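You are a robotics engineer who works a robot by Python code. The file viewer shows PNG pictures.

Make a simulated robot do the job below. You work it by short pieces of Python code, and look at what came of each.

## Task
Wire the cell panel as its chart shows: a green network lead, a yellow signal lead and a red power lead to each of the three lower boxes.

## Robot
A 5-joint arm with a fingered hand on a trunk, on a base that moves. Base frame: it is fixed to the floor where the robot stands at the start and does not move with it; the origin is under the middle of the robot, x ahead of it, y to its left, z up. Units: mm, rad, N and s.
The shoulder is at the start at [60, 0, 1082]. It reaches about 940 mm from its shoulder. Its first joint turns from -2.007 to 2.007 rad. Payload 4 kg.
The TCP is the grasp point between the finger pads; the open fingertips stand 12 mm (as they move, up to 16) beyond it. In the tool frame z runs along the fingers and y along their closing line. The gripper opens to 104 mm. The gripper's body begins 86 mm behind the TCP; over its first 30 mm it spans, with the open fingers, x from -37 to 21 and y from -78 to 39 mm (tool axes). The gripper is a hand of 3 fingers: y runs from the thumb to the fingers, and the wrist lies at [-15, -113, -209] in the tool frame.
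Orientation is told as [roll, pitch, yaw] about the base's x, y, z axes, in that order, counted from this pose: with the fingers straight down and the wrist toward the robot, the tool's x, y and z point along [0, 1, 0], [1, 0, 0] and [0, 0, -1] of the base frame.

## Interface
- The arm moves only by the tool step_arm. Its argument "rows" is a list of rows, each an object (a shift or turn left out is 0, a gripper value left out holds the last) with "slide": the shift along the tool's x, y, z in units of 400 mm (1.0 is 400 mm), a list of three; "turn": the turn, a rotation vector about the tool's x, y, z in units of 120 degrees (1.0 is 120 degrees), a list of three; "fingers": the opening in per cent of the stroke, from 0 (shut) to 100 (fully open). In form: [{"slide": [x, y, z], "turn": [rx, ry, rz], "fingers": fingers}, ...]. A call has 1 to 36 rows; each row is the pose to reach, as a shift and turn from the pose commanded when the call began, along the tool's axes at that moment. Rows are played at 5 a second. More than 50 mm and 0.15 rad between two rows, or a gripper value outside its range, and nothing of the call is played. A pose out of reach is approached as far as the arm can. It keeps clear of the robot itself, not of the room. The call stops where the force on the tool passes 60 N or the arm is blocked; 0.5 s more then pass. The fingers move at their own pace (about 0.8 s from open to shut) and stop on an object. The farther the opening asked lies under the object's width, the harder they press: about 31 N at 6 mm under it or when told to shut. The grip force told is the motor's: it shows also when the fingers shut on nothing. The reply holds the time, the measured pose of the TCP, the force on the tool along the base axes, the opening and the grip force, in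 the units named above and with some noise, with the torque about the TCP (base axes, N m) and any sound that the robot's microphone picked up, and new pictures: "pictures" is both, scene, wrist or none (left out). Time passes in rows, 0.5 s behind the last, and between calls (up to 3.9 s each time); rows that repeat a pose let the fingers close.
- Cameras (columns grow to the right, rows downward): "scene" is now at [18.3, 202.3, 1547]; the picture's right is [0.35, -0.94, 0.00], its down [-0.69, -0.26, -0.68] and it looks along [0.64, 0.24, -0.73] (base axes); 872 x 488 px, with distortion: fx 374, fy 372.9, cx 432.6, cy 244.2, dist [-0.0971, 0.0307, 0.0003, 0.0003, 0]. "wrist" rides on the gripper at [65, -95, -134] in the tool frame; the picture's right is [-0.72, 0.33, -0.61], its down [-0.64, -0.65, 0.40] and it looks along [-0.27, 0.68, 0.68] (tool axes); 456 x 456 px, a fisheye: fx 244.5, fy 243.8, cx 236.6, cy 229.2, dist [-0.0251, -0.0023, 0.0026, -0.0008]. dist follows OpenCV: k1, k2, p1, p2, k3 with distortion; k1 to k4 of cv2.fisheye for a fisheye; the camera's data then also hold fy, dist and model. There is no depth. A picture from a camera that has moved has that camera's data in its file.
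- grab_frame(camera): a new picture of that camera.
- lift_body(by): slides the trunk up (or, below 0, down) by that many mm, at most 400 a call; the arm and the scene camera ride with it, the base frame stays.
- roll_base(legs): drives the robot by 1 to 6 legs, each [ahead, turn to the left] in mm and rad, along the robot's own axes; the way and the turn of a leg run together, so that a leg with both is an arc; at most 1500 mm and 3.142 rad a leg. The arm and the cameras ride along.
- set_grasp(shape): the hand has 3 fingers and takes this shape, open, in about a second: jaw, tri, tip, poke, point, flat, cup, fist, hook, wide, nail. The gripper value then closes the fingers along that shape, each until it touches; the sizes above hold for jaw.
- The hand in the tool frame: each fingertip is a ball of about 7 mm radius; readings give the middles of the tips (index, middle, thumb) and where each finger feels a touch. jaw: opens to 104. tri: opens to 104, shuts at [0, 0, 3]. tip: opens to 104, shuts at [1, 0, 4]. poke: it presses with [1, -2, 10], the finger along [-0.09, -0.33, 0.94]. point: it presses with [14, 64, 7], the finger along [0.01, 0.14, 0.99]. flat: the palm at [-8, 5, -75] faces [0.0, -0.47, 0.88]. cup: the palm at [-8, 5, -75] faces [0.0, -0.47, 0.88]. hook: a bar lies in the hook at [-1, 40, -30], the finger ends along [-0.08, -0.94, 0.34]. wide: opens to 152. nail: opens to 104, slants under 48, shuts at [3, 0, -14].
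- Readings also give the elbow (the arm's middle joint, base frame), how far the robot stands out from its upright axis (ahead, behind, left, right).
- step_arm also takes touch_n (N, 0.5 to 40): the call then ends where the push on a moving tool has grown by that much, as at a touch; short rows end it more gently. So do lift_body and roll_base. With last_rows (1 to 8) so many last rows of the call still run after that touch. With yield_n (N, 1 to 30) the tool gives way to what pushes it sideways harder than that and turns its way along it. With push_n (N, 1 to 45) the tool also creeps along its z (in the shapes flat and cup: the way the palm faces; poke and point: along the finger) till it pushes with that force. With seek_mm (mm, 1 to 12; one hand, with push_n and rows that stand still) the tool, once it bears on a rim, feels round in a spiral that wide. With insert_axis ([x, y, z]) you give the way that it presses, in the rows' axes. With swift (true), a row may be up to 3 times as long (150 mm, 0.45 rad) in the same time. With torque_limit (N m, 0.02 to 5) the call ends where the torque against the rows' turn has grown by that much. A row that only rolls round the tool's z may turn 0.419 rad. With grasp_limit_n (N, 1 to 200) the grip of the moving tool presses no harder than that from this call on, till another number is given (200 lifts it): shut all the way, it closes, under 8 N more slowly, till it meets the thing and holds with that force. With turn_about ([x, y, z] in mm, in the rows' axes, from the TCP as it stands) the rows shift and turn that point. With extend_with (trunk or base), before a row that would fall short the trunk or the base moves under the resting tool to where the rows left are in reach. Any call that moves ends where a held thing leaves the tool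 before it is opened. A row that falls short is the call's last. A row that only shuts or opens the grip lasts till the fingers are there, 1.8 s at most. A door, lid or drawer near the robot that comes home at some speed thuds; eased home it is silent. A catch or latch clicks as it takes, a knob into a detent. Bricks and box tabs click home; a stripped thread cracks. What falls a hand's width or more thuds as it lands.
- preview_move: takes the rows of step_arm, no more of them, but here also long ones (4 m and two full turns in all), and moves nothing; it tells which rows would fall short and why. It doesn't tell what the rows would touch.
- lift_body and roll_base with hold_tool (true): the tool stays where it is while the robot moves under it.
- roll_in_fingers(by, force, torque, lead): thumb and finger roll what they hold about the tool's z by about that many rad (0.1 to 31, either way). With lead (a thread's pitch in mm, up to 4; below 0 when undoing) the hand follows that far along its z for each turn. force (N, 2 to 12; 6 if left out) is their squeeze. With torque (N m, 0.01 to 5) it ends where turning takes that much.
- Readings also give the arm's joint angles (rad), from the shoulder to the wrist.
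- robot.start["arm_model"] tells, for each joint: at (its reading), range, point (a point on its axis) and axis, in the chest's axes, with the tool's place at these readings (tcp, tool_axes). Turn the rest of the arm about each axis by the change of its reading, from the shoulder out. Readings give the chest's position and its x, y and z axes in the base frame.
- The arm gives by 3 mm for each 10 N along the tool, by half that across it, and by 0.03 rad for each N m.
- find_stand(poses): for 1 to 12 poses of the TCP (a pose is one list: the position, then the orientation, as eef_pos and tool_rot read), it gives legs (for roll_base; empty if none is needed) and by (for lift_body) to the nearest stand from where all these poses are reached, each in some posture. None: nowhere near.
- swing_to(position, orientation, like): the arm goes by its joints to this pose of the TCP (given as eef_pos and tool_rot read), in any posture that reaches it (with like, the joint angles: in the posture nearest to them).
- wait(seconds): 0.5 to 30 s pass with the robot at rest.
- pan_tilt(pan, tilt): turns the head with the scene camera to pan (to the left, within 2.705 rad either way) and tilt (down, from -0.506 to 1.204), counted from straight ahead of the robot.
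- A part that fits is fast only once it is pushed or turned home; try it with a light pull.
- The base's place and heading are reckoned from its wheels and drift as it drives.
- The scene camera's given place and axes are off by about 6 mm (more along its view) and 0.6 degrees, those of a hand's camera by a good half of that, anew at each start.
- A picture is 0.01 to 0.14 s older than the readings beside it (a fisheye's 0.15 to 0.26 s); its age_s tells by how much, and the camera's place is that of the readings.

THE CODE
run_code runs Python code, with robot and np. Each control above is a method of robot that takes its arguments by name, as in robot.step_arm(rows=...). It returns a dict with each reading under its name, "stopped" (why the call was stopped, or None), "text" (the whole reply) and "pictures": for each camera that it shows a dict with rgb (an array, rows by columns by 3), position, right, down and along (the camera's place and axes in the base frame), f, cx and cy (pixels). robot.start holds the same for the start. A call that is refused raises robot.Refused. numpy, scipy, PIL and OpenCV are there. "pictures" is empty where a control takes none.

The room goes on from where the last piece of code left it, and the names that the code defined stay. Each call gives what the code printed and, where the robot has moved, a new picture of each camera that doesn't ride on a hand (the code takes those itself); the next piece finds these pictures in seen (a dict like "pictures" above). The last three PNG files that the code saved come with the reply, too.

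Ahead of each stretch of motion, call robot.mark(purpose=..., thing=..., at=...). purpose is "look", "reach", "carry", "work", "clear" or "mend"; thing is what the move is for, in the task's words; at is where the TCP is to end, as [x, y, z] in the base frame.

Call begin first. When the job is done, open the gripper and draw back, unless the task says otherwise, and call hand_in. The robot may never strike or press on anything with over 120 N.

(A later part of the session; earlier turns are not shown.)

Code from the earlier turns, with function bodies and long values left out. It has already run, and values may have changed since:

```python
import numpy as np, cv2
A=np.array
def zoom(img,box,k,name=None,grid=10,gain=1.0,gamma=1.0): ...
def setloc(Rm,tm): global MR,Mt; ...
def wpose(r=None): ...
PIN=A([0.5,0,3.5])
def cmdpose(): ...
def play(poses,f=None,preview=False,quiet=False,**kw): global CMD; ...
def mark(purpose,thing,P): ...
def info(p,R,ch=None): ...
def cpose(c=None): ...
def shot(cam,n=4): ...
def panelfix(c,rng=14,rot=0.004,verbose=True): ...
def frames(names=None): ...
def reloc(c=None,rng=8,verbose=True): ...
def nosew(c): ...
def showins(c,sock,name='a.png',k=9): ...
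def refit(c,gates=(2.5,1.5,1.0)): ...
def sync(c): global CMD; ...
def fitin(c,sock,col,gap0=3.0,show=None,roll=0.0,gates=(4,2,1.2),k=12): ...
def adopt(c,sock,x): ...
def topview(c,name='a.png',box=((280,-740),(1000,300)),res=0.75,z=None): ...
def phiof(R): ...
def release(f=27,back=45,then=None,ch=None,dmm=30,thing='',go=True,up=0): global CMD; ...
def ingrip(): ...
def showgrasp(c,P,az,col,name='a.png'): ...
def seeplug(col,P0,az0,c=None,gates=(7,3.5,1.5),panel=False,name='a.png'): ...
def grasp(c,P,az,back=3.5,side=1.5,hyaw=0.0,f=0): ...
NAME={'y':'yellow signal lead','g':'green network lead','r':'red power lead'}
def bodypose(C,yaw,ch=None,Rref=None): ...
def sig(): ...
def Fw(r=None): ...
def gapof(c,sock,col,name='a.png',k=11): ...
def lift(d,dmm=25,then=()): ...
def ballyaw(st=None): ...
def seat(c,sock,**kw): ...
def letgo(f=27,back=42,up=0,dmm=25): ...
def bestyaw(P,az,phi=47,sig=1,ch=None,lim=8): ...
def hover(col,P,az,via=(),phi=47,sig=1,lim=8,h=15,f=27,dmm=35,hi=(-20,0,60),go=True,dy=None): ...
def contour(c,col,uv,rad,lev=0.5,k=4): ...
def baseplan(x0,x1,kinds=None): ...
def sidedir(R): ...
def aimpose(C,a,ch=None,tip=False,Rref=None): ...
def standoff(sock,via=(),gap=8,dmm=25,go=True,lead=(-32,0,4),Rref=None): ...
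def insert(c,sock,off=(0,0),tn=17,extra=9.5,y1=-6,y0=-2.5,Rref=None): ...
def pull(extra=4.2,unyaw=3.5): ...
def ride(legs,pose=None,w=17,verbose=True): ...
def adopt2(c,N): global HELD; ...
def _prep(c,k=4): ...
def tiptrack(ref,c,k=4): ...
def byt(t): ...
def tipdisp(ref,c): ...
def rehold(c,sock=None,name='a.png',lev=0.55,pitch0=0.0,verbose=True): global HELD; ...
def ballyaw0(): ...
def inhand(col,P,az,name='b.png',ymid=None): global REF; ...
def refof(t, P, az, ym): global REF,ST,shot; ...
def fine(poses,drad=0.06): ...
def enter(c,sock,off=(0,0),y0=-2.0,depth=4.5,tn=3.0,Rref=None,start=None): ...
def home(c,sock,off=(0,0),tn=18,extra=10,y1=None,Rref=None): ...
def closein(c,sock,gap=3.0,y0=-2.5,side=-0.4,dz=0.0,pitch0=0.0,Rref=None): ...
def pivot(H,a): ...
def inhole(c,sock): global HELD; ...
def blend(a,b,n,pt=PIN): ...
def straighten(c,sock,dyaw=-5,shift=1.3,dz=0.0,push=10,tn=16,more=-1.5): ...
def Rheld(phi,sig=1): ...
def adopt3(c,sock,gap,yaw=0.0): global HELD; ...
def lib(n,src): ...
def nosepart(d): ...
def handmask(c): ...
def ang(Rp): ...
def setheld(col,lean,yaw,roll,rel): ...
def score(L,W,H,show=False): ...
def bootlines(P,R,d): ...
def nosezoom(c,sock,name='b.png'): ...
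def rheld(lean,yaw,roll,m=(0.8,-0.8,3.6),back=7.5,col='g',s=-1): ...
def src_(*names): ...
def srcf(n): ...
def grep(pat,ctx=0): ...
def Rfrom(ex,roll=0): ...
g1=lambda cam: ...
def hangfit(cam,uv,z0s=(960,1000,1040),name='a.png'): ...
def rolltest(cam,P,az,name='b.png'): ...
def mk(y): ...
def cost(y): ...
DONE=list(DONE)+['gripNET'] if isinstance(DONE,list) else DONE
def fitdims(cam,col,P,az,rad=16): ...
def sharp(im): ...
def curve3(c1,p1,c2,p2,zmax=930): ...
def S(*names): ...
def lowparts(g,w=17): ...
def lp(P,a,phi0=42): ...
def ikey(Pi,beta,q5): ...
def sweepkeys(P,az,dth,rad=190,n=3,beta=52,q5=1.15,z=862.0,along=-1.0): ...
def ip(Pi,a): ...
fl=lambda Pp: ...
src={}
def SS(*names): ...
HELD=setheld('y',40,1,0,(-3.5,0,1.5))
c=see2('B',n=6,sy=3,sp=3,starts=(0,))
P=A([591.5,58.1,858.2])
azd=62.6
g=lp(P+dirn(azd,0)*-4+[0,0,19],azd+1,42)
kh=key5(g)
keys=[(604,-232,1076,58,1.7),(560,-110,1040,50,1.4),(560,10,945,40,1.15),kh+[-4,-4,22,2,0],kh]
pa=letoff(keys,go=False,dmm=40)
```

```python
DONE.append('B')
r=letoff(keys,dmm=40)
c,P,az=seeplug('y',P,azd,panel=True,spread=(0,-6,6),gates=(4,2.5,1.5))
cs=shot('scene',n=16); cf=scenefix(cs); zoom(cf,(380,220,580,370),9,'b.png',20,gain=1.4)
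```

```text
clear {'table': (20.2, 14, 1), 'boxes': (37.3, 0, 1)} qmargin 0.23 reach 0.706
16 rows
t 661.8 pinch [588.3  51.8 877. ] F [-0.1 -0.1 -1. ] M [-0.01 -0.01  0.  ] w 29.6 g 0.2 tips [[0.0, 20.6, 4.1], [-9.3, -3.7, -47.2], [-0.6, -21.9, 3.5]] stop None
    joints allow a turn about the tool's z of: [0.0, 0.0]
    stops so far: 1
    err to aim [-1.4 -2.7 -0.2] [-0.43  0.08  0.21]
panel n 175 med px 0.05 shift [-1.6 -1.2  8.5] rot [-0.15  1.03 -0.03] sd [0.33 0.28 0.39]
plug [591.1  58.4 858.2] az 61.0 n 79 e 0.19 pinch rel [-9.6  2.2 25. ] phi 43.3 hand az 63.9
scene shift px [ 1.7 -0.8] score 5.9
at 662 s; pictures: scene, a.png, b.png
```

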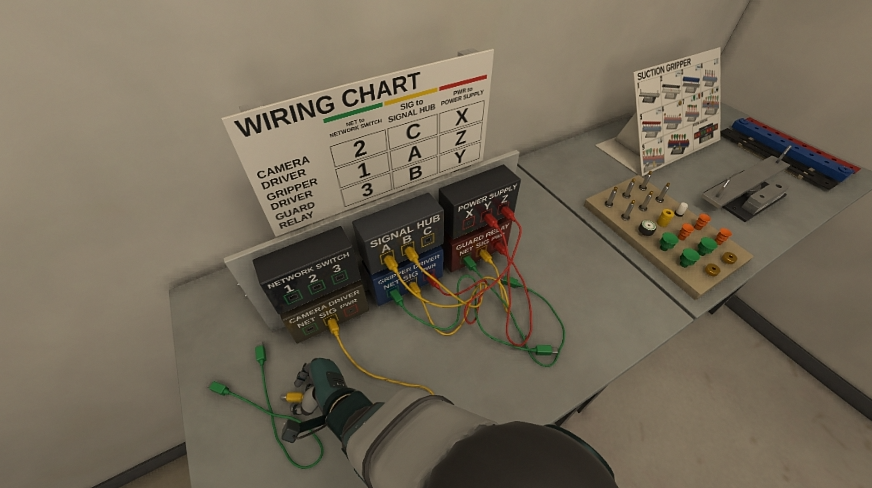

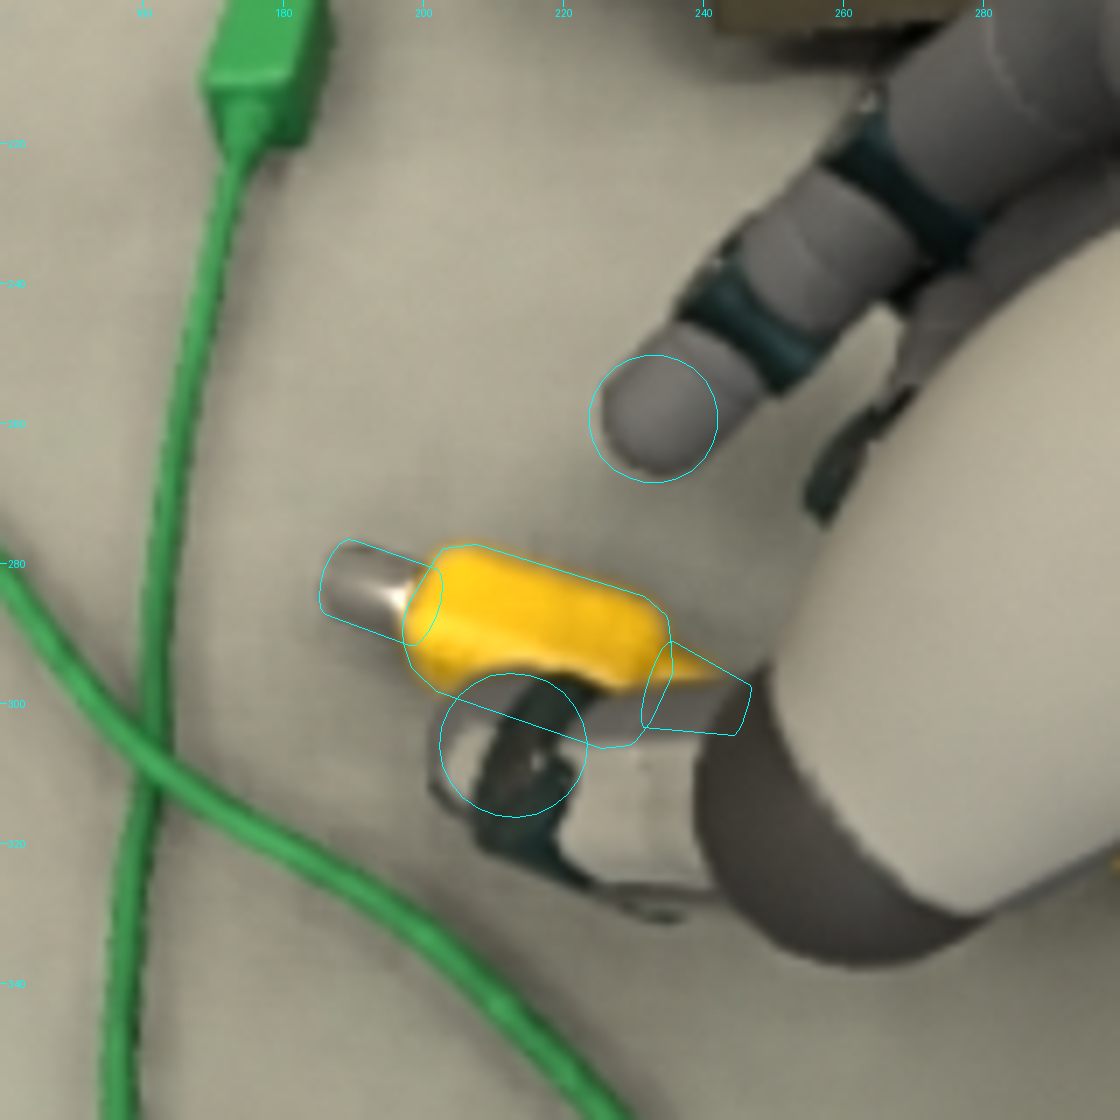

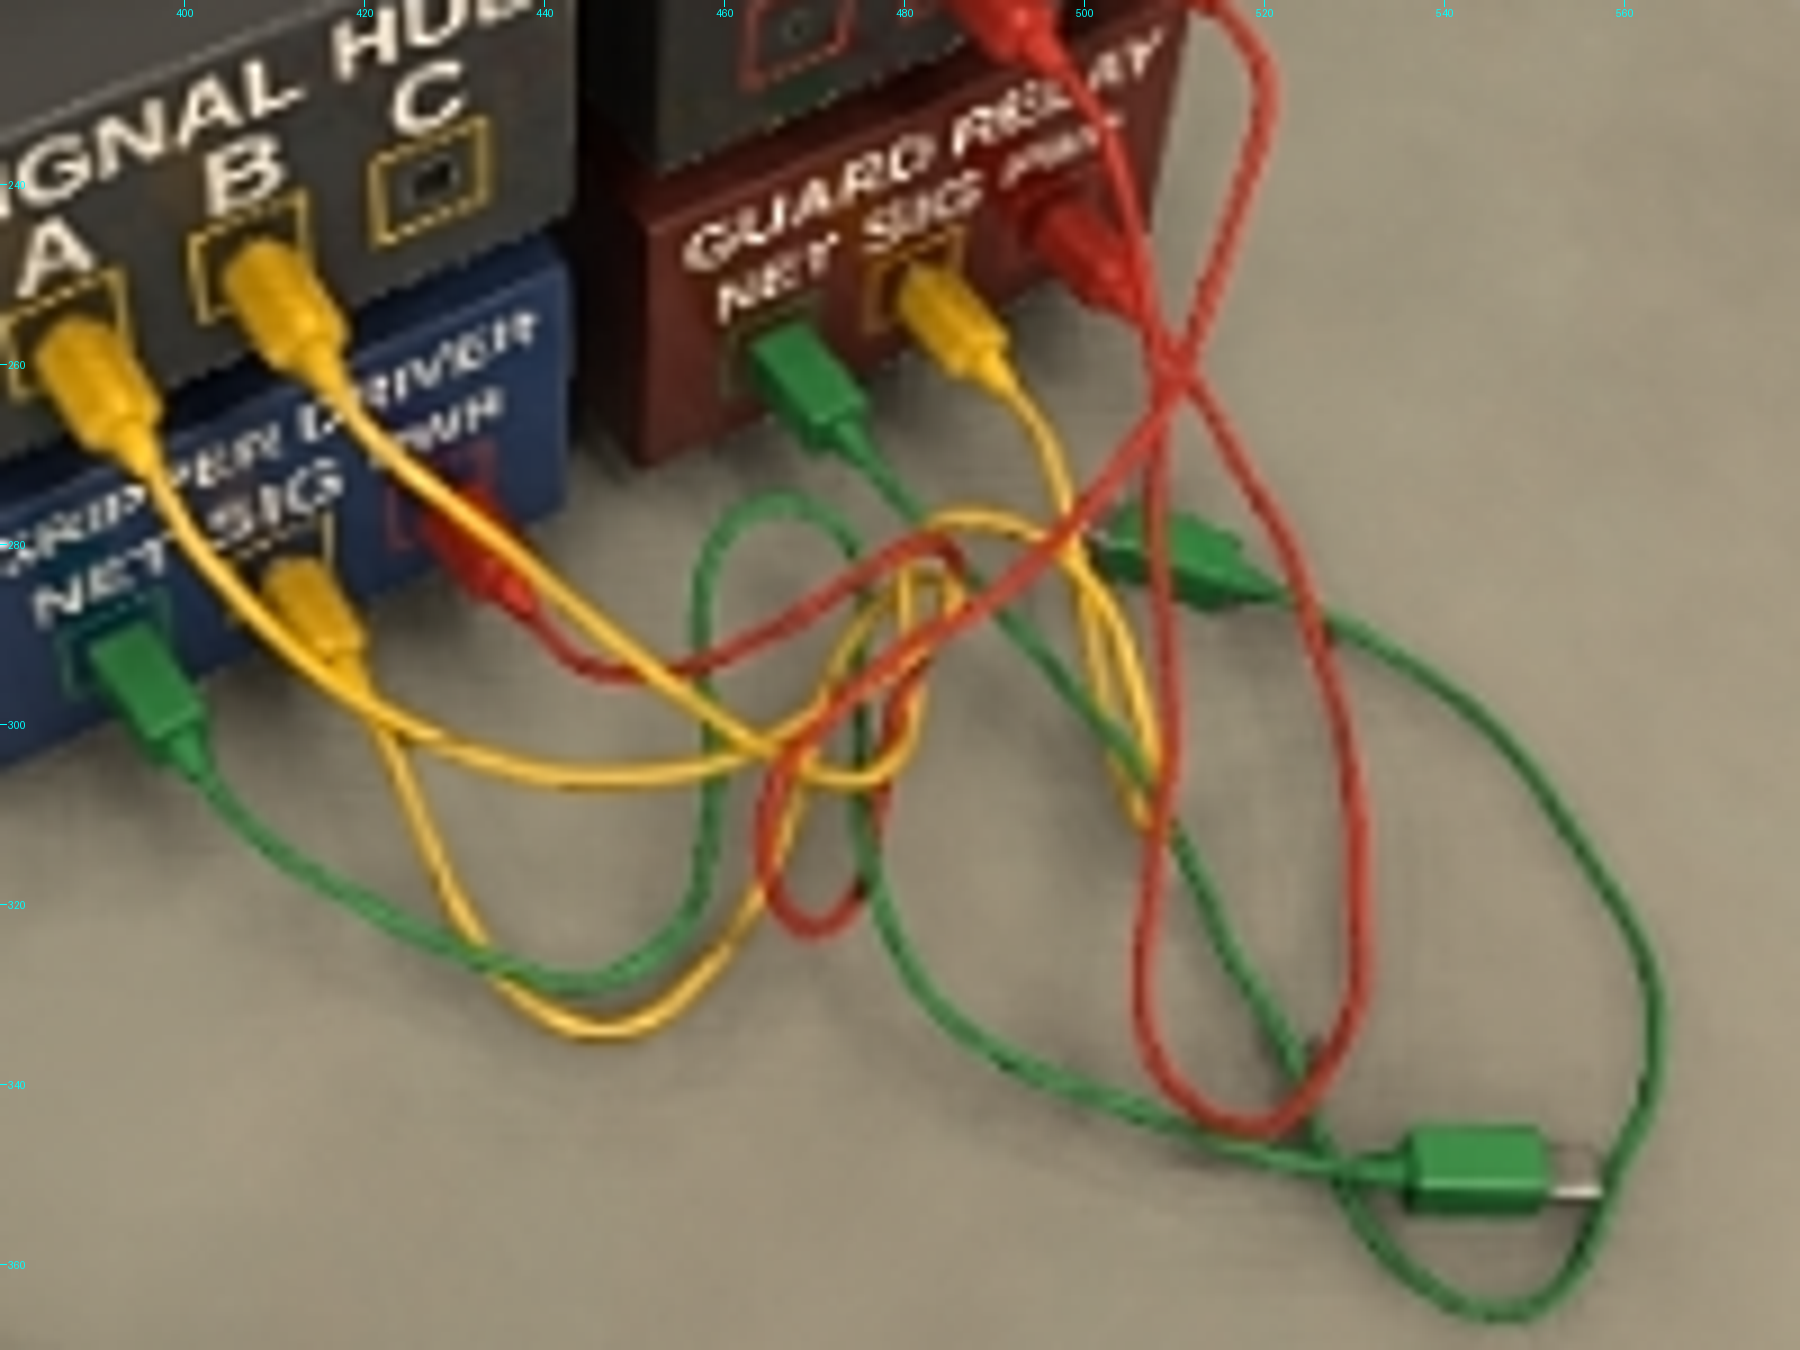

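```python
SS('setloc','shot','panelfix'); print(Mt, wpose()[0]+wpose()[1]@PIN, c['tool'][0]+c['tool'][1]@PIN, cpose(c)[0]+cpose(c)[1]@PIN)
c2=reloc(); print(c2['tool'][0]+c2['tool'][1]@PIN, c2.get('age_s'))
```

```text
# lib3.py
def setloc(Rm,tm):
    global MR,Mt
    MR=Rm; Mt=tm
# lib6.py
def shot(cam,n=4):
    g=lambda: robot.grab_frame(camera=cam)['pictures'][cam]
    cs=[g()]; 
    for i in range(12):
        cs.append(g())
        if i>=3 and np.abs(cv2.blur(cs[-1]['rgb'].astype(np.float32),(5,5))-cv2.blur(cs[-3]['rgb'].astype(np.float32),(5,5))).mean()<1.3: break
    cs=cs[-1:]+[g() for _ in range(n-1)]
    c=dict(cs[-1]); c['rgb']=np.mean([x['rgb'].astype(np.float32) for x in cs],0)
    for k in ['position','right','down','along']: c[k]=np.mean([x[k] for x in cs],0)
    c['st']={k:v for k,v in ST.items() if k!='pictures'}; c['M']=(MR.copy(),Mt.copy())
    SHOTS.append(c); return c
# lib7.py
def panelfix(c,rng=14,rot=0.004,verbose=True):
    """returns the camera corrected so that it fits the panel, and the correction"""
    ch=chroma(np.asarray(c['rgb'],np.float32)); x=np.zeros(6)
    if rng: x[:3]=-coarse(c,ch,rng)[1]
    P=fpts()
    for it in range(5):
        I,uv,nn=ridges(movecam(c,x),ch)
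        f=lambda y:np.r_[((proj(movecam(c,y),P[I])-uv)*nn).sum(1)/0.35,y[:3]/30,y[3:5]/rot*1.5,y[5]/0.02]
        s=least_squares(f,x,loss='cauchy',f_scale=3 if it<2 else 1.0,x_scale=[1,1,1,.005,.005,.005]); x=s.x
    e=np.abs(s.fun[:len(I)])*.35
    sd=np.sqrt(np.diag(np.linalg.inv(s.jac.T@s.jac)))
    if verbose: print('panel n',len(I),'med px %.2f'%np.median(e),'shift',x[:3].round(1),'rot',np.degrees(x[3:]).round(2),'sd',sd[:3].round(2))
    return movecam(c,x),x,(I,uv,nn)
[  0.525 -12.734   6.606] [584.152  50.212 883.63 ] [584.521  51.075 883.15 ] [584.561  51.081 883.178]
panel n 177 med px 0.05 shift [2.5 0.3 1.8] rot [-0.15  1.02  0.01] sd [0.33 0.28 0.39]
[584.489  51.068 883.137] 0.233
at 662 s; pictures: none, as the robot has not moved
```

```python
mark('reach',NAME['y'],P)
ok=descend(c,P,az,back=2.3,side=0.2,hyaw=np.radians(-1.5)); print(ok)
c,P,az=seeplug('y',P,np.degrees(az),panel=True,spread=(0,),gates=(4,2.5,1.5)); print(Mt)
```

```text
lean -> 46.4
t 663.6 pinch [588.7  56.6 866.3] F [-0.8 -0.3  0.8] M [-0.01 -0.02  0.01] w 29.5 g 0.1 tips [[0.0, 20.6, 4.1], [-9.3, -3.7, -47.2], [-0.6, -21.9, 3.5]] stop stopped in row 7: the force on the tool changed by as much as was asked; the commanded pose now lies on the row's line, as far along as the tool got
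    touch: [[-5.0, 21.1, 11.1], -, -]
    joints allow a turn about the tool's z of: [0.0, 0.0]
    stops so far: 1
    stopped in row 7: the force on the tool changed by as much as was asked; the commanded pose now lies on the row's line, as far along as the tool got
    err to aim [-1.1  0.1 13.8] [ 0.58 -0.96 -0.11]
False
panel n 193 med px 0.05 shift [ 2.3  1.3 -5.7] rot [-0.13  0.21  0.33] sd [0.27 0.26 0.4 ]
plug [591.3  58.4 858.2] az 61.4 n 101 e 0.30 pinch rel [ 0.2 -0.1  0.9] phi 47.1 hand az 62.7
[  2.649 -14.713   0.537]
at 664 s; pictures: scene, a.png
```

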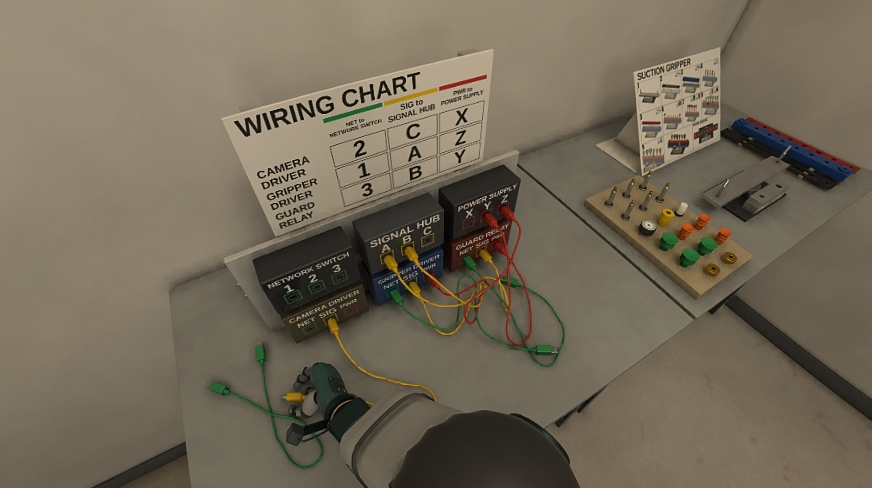

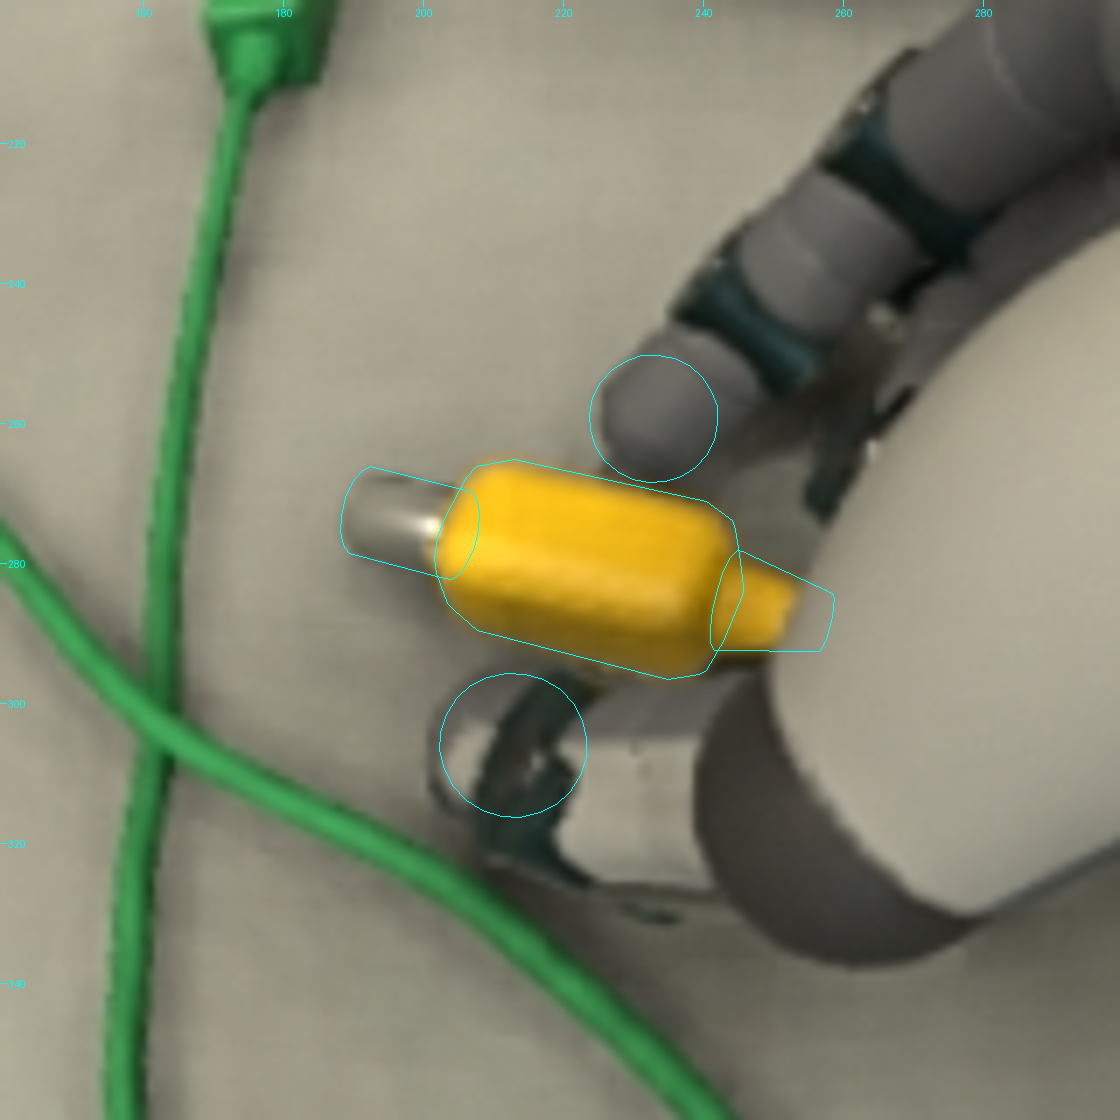

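```python
c=pinchup(c,P,az,'y',dyaw=-.3,up=.4)
sync(c); k=key5(); print(k.round(2))
keys=[k+[-2,-3,16,0,0],(530,-30,945,38,1.2),(510,-170,1020,44,1.55),(560,-268,1035,50,1.8)]
pa=tosock('C',keys,gap=6,yaw=-1,lead=(-34,-3,9),dmm=36,go=False); play(pa,preview=True)
```

```text
t 664.7 pinch [589.2  55.8 861.3] F [-0.2 -1.   1.2] M [0.04 0.03 0.  ] w 7.0 g 22.0 tips [[0.4, 10.8, 5.2], [-9.3, -3.7, -47.2], [0.3, -17.3, 2.8]] stop None
    mean force: [0.11, -0.37, 0.58]
    touch: [[1.3, 4.9, 4.6], -, [0.1, -10.4, 2.8]]
    joints allow a turn about the tool's z of: [0.0, 0.0]
    stops so far: 1
    err to aim [-0.9 -0.7  1.9] [ 0.18 -0.21 -0.02]
before lean 47.4 yaw -1.0 roll 0.2 pinch rel [-3.5  0.6  1.4]
scene shift px [0.7 1. ] score 6.6
n 99/99 87/105 [-0.33  0.08]
lean 46.5 yaw 1.6 roll -2.1 pinch rel [-3.2 -2.4  0.5]
[589.14  55.58 859.59  32.83   1.07]
clear {'table': (14.3, 0, 0), 'boxes': (23.7, 16, 1)} qmargin 0.13 reach 0.710
17 rows; roll 41.3 [ 655.3  -281.26 1006.06   55.36    1.88]
17 rows; every row is in reach
at 665 s; pictures: scene, a.png
```

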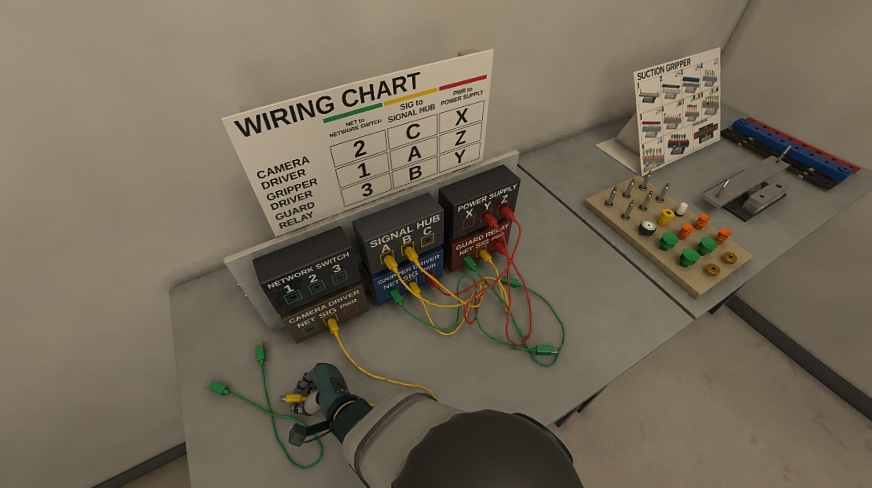

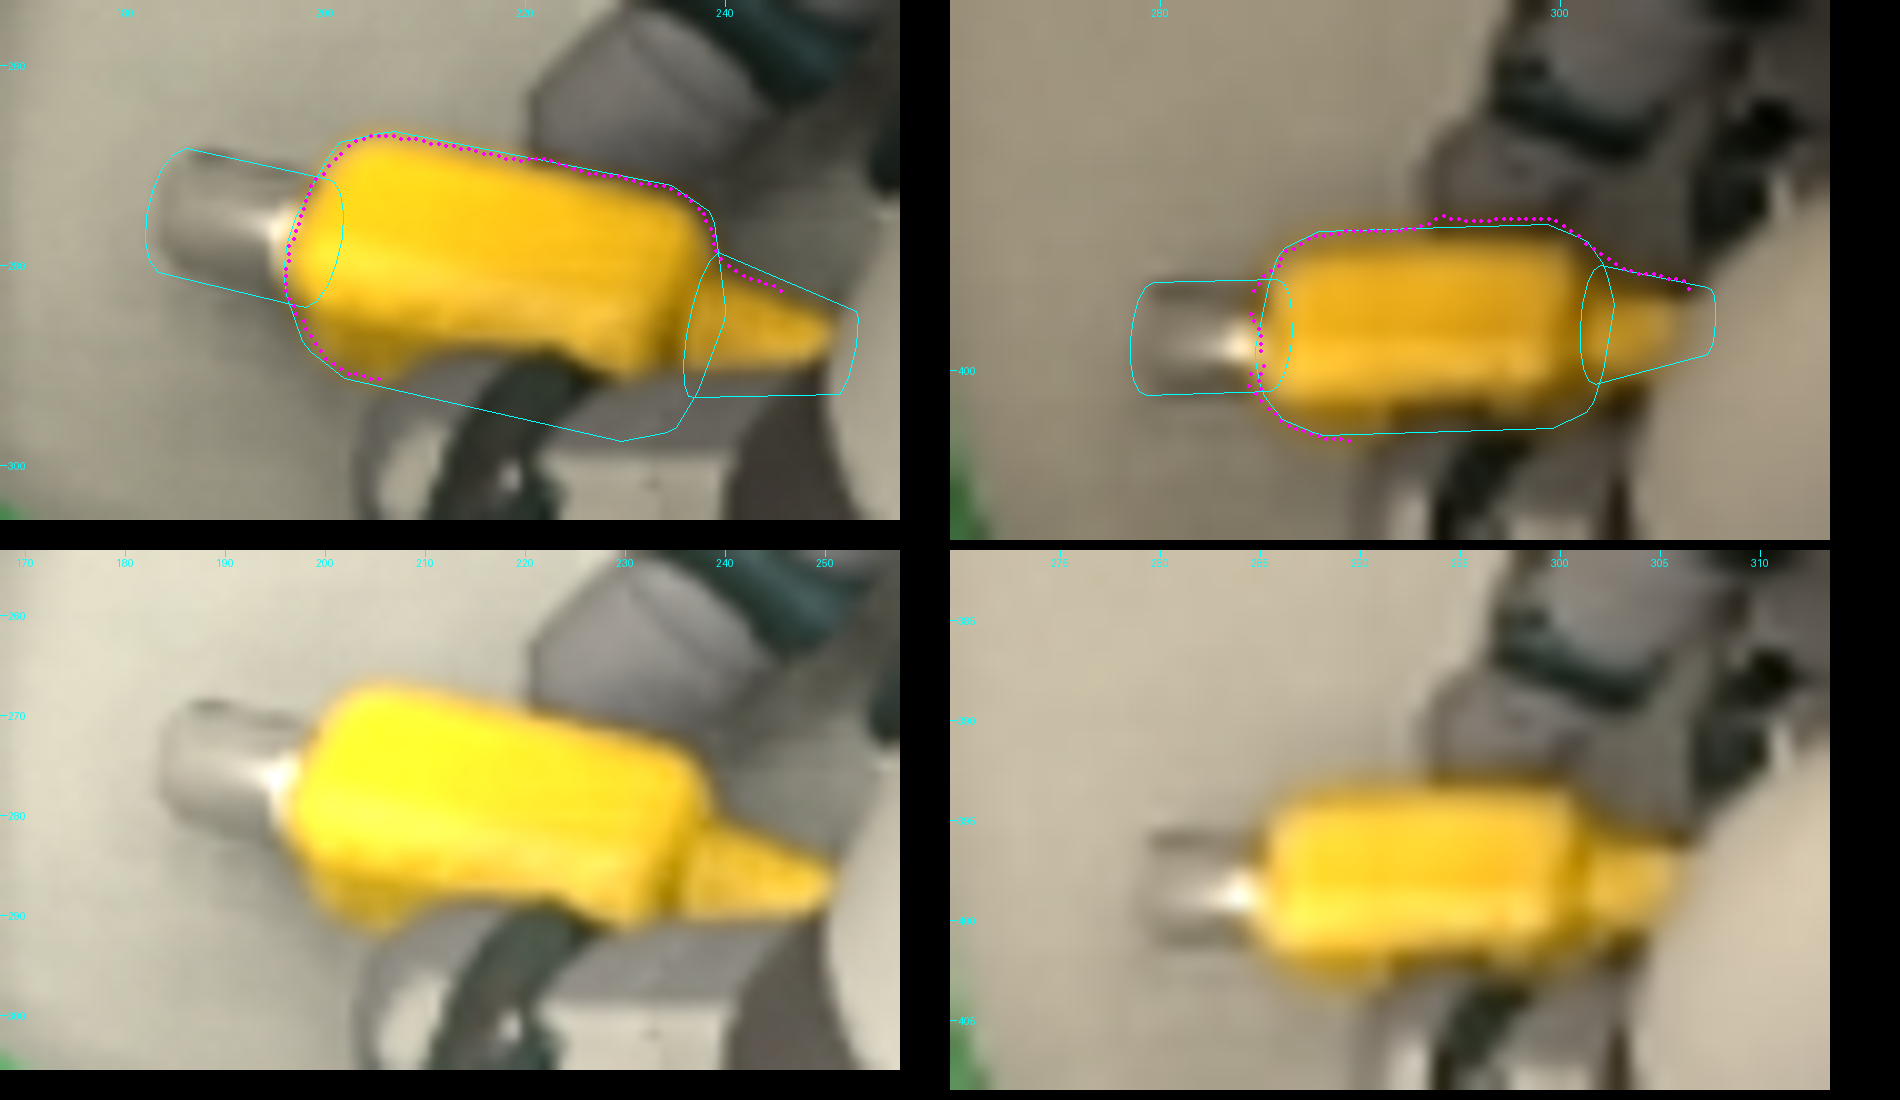

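```python
mark('carry',NAME['y'],pa[-1][0]); r=play([cmdpose()]+pa+pa[-1:],f=0)
HELD=dict(HELD,P=HELD['P']+[0,padmid({'st':ST})-HELD['P'][1],0])
c=see2('C',n=12,sy=3,sp=3); print(Fw()); zoom(c['cf'],(300,220,560,420),6,'b.png',20,gain=1.5)
```

```text
t 668.9 pinch [ 652.  -280.8 1007.7] F [ 0.1 -0.8  0.3] M [-0.01 -0.   -0.01] w 8.8 g 30.4 tips [[0.3, 9.1, 3.4], [-8.9, -1.7, -59.2], [0.5, -14.6, 2.2]] stop None
    touch: [[0.5, 6.7, 3.8], -, [1.0, -10.3, 1.8]]
    joints allow a turn about the tool's z of: [0.0, 0.0]
    stops so far: 1
    err to aim [-3.3  0.5  1.7] [ 0.14 -0.3  -0.33]
scene shift px [0.8 0.2] score 5.2
n 97/179 61/158 [-0.53  0.11]
C nose [-6.7 -0.5  3.2] yaw,pitch,roll [ 0.5  0.3 63.7] | lean 46.7 yaw 3.2 roll -24.4 pinch rel [-3.6 -2.3  1.2]
[ 0.137 -0.769  0.3  ]
at 669 s; pictures: scene, a.png, b.png
```

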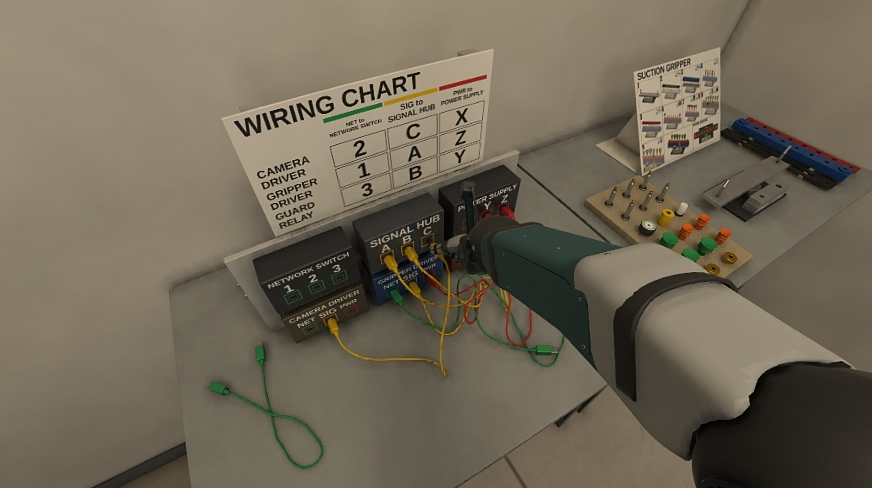

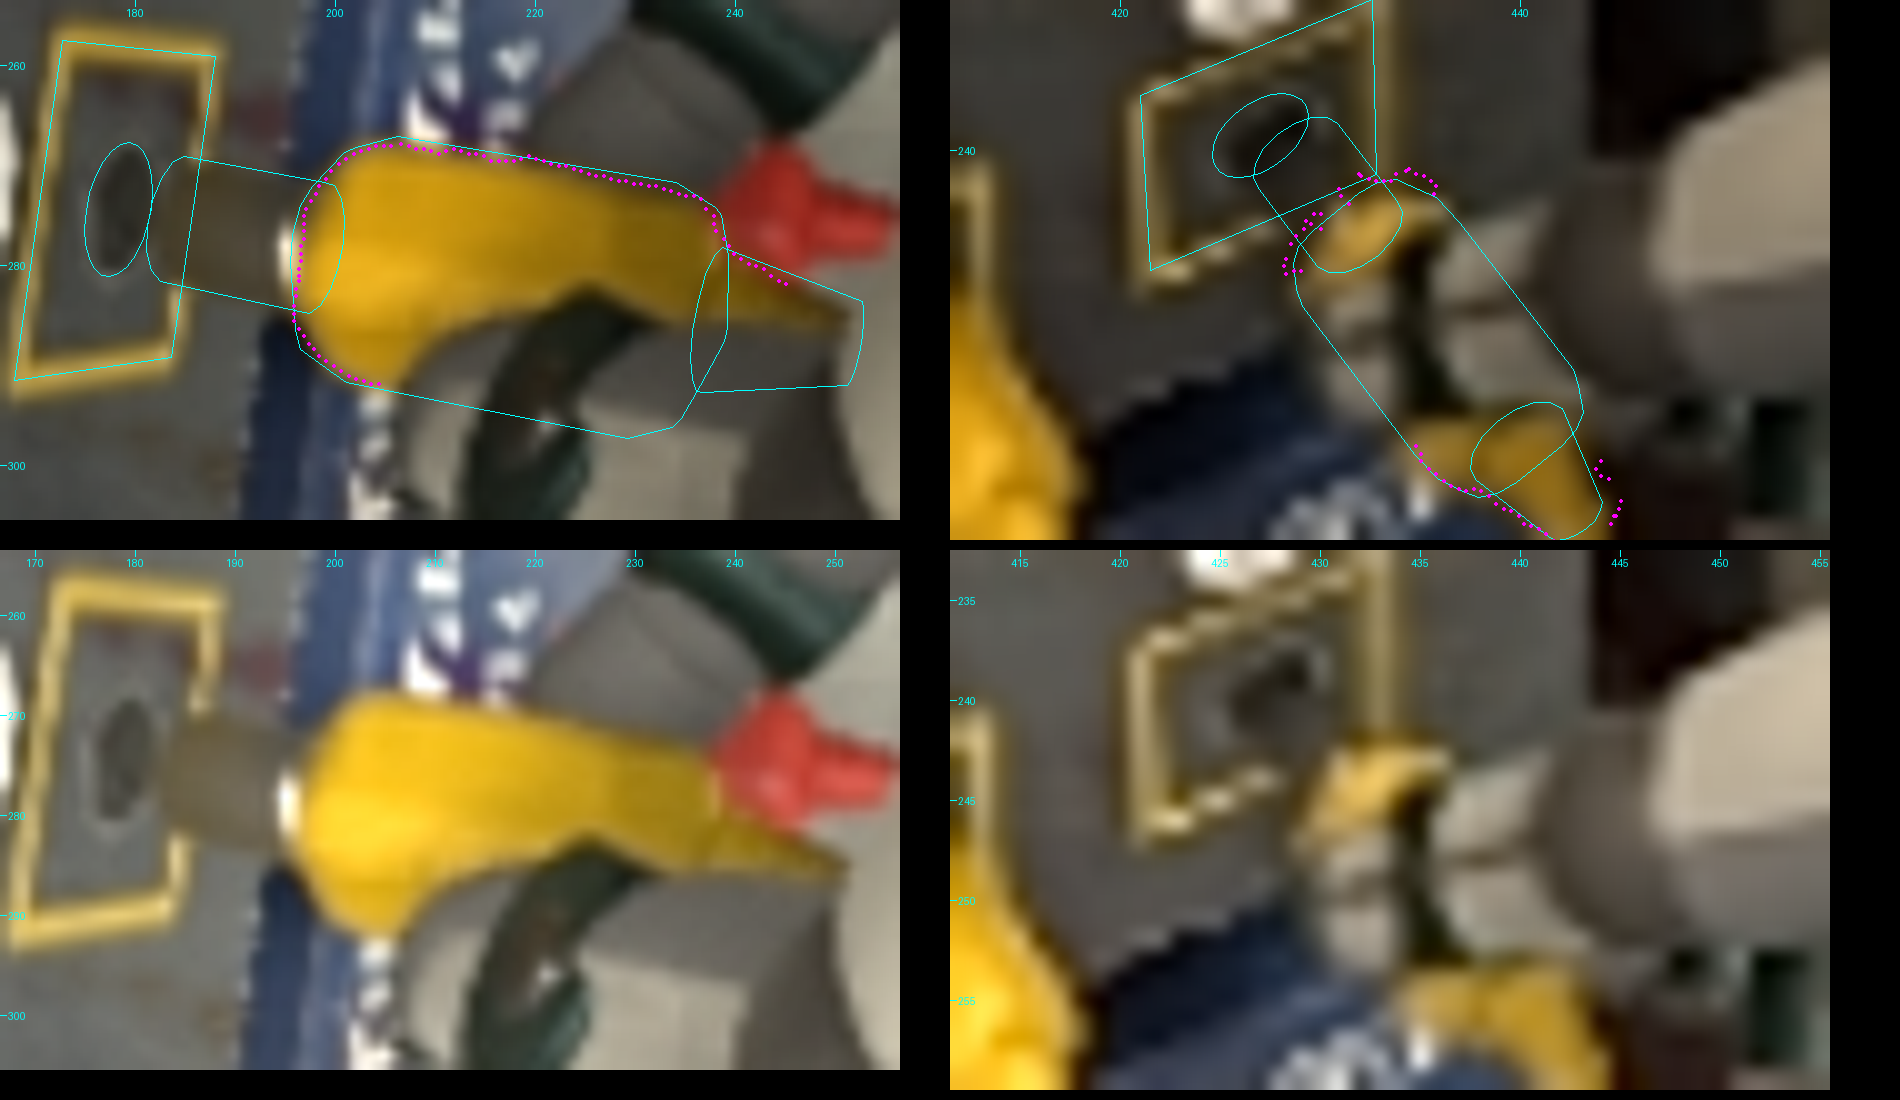

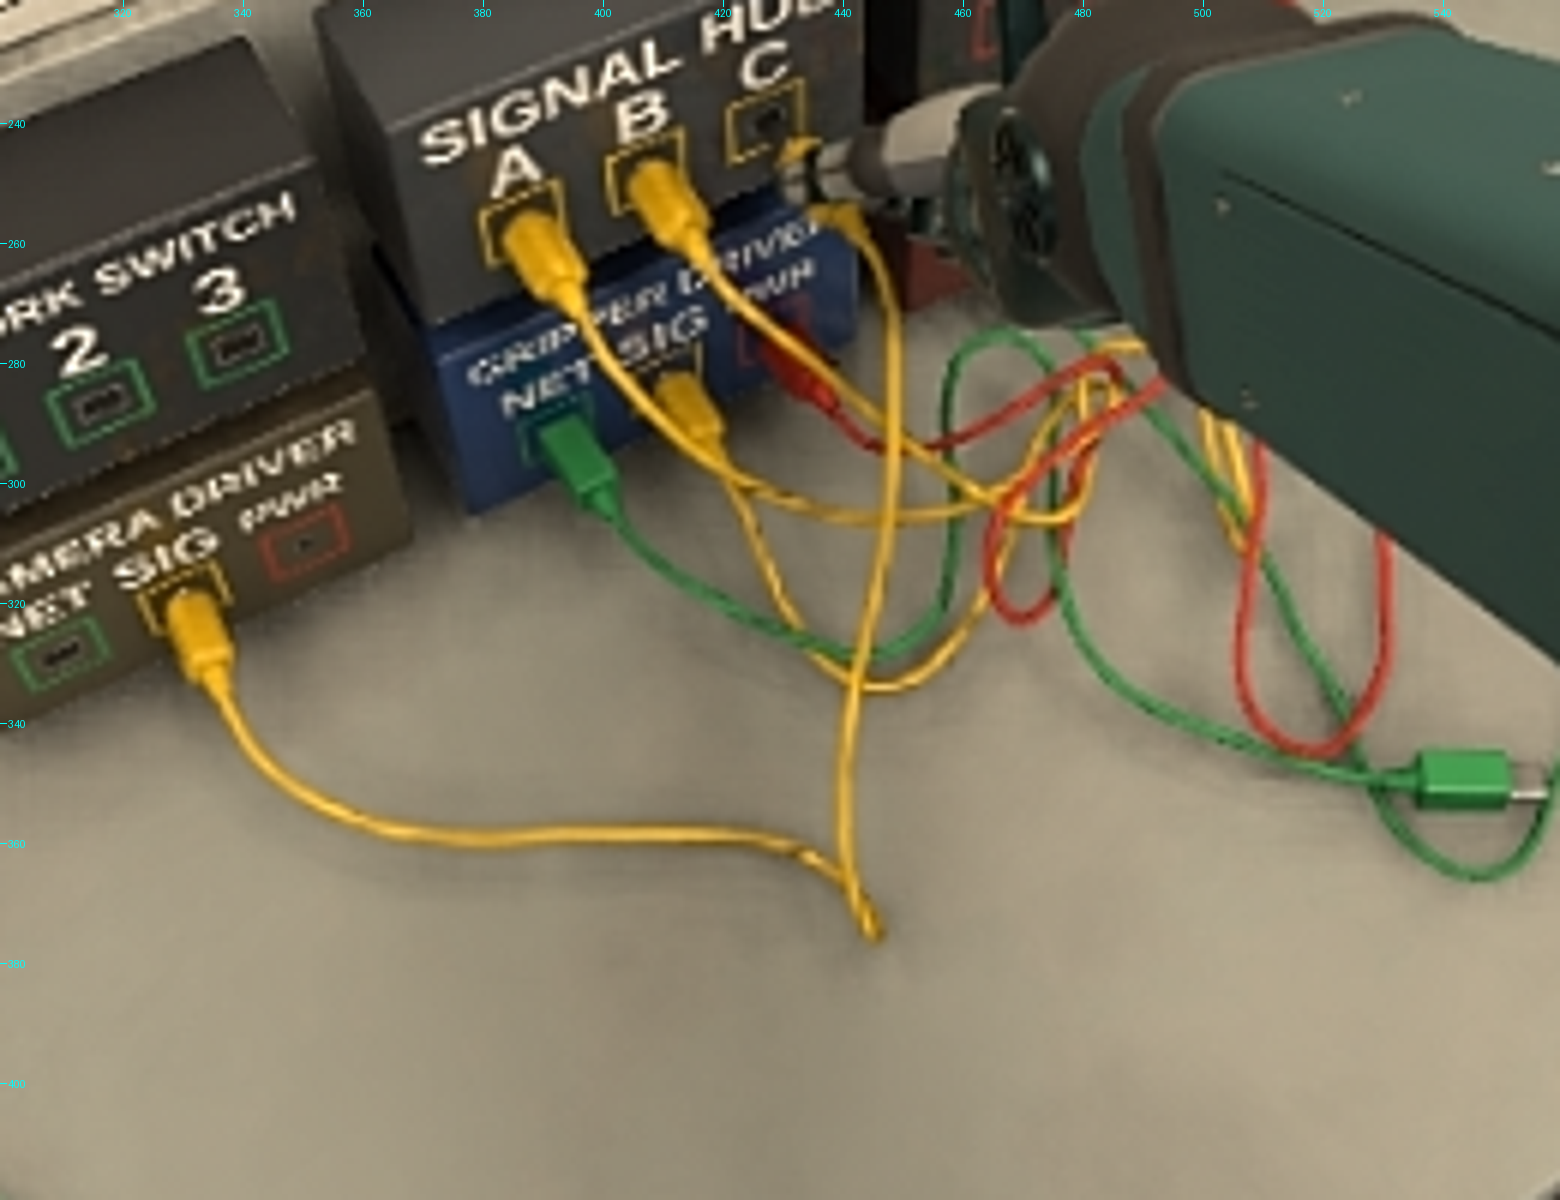

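```python
pa=square(c,'C',gap=2.6,yaw=-1.0,pitch=-.6,off=(0,-.7),go=False); mark('carry',NAME['y'],pa[-1][0]); r=play(pa+pa[-1:])
c=see2('C',n=12,sy=2,sp=2.5,starts=(0,)); print(Fw()); ringlook(c,'C')
```

```text
clear {'boxes': (20.2, 1, 1)} qmargin 0.75 reach 0.717
2 rows; roll 65.2 hand turns [ 1.5  0.9 -1.5]
t 669.8 pinch [ 657.3 -281.3 1005.2] F [ 0.9  0.7 -0.4] M [0.01 0.   0.01] w 8.8 g 31.2 tips [[0.3, 9.1, 3.4], [-8.9, -1.7, -59.2], [0.5, -14.6, 2.2]] stop None
    touch: [[0.7, 5.4, 4.0], -, [0.8, -10.2, 1.9]]
    joints allow a turn about the tool's z of: [0.0, 0.0]
    stops so far: 1
    err to aim [-1.  -0.2  0.3] [-0.15 -0.31  0.04]
scene shift px [ 0.5 -0.2] score 4.9
n 96/190 58/208 [-0.41  0.08]
C nose [-2.5  0.6 -2.2] yaw,pitch,roll [-1.7 -0.5 67.4] | lean 46.2 yaw 2.7 roll -26.7 pinch rel [-3.6 -2.   1.6]
[ 0.861  0.713 -0.4  ]
[180.27 273.99] per mm u,v,z [[-1.17, -0.22], [-0.15, 1.32], [-0.62, 0.05]]
[427.02 239.27] per mm u,v,z [[-0.25, -0.33], [-0.46, 0.19], [-0.01, -0.35]]
at 670 s; pictures: scene, a.png, b.png
```

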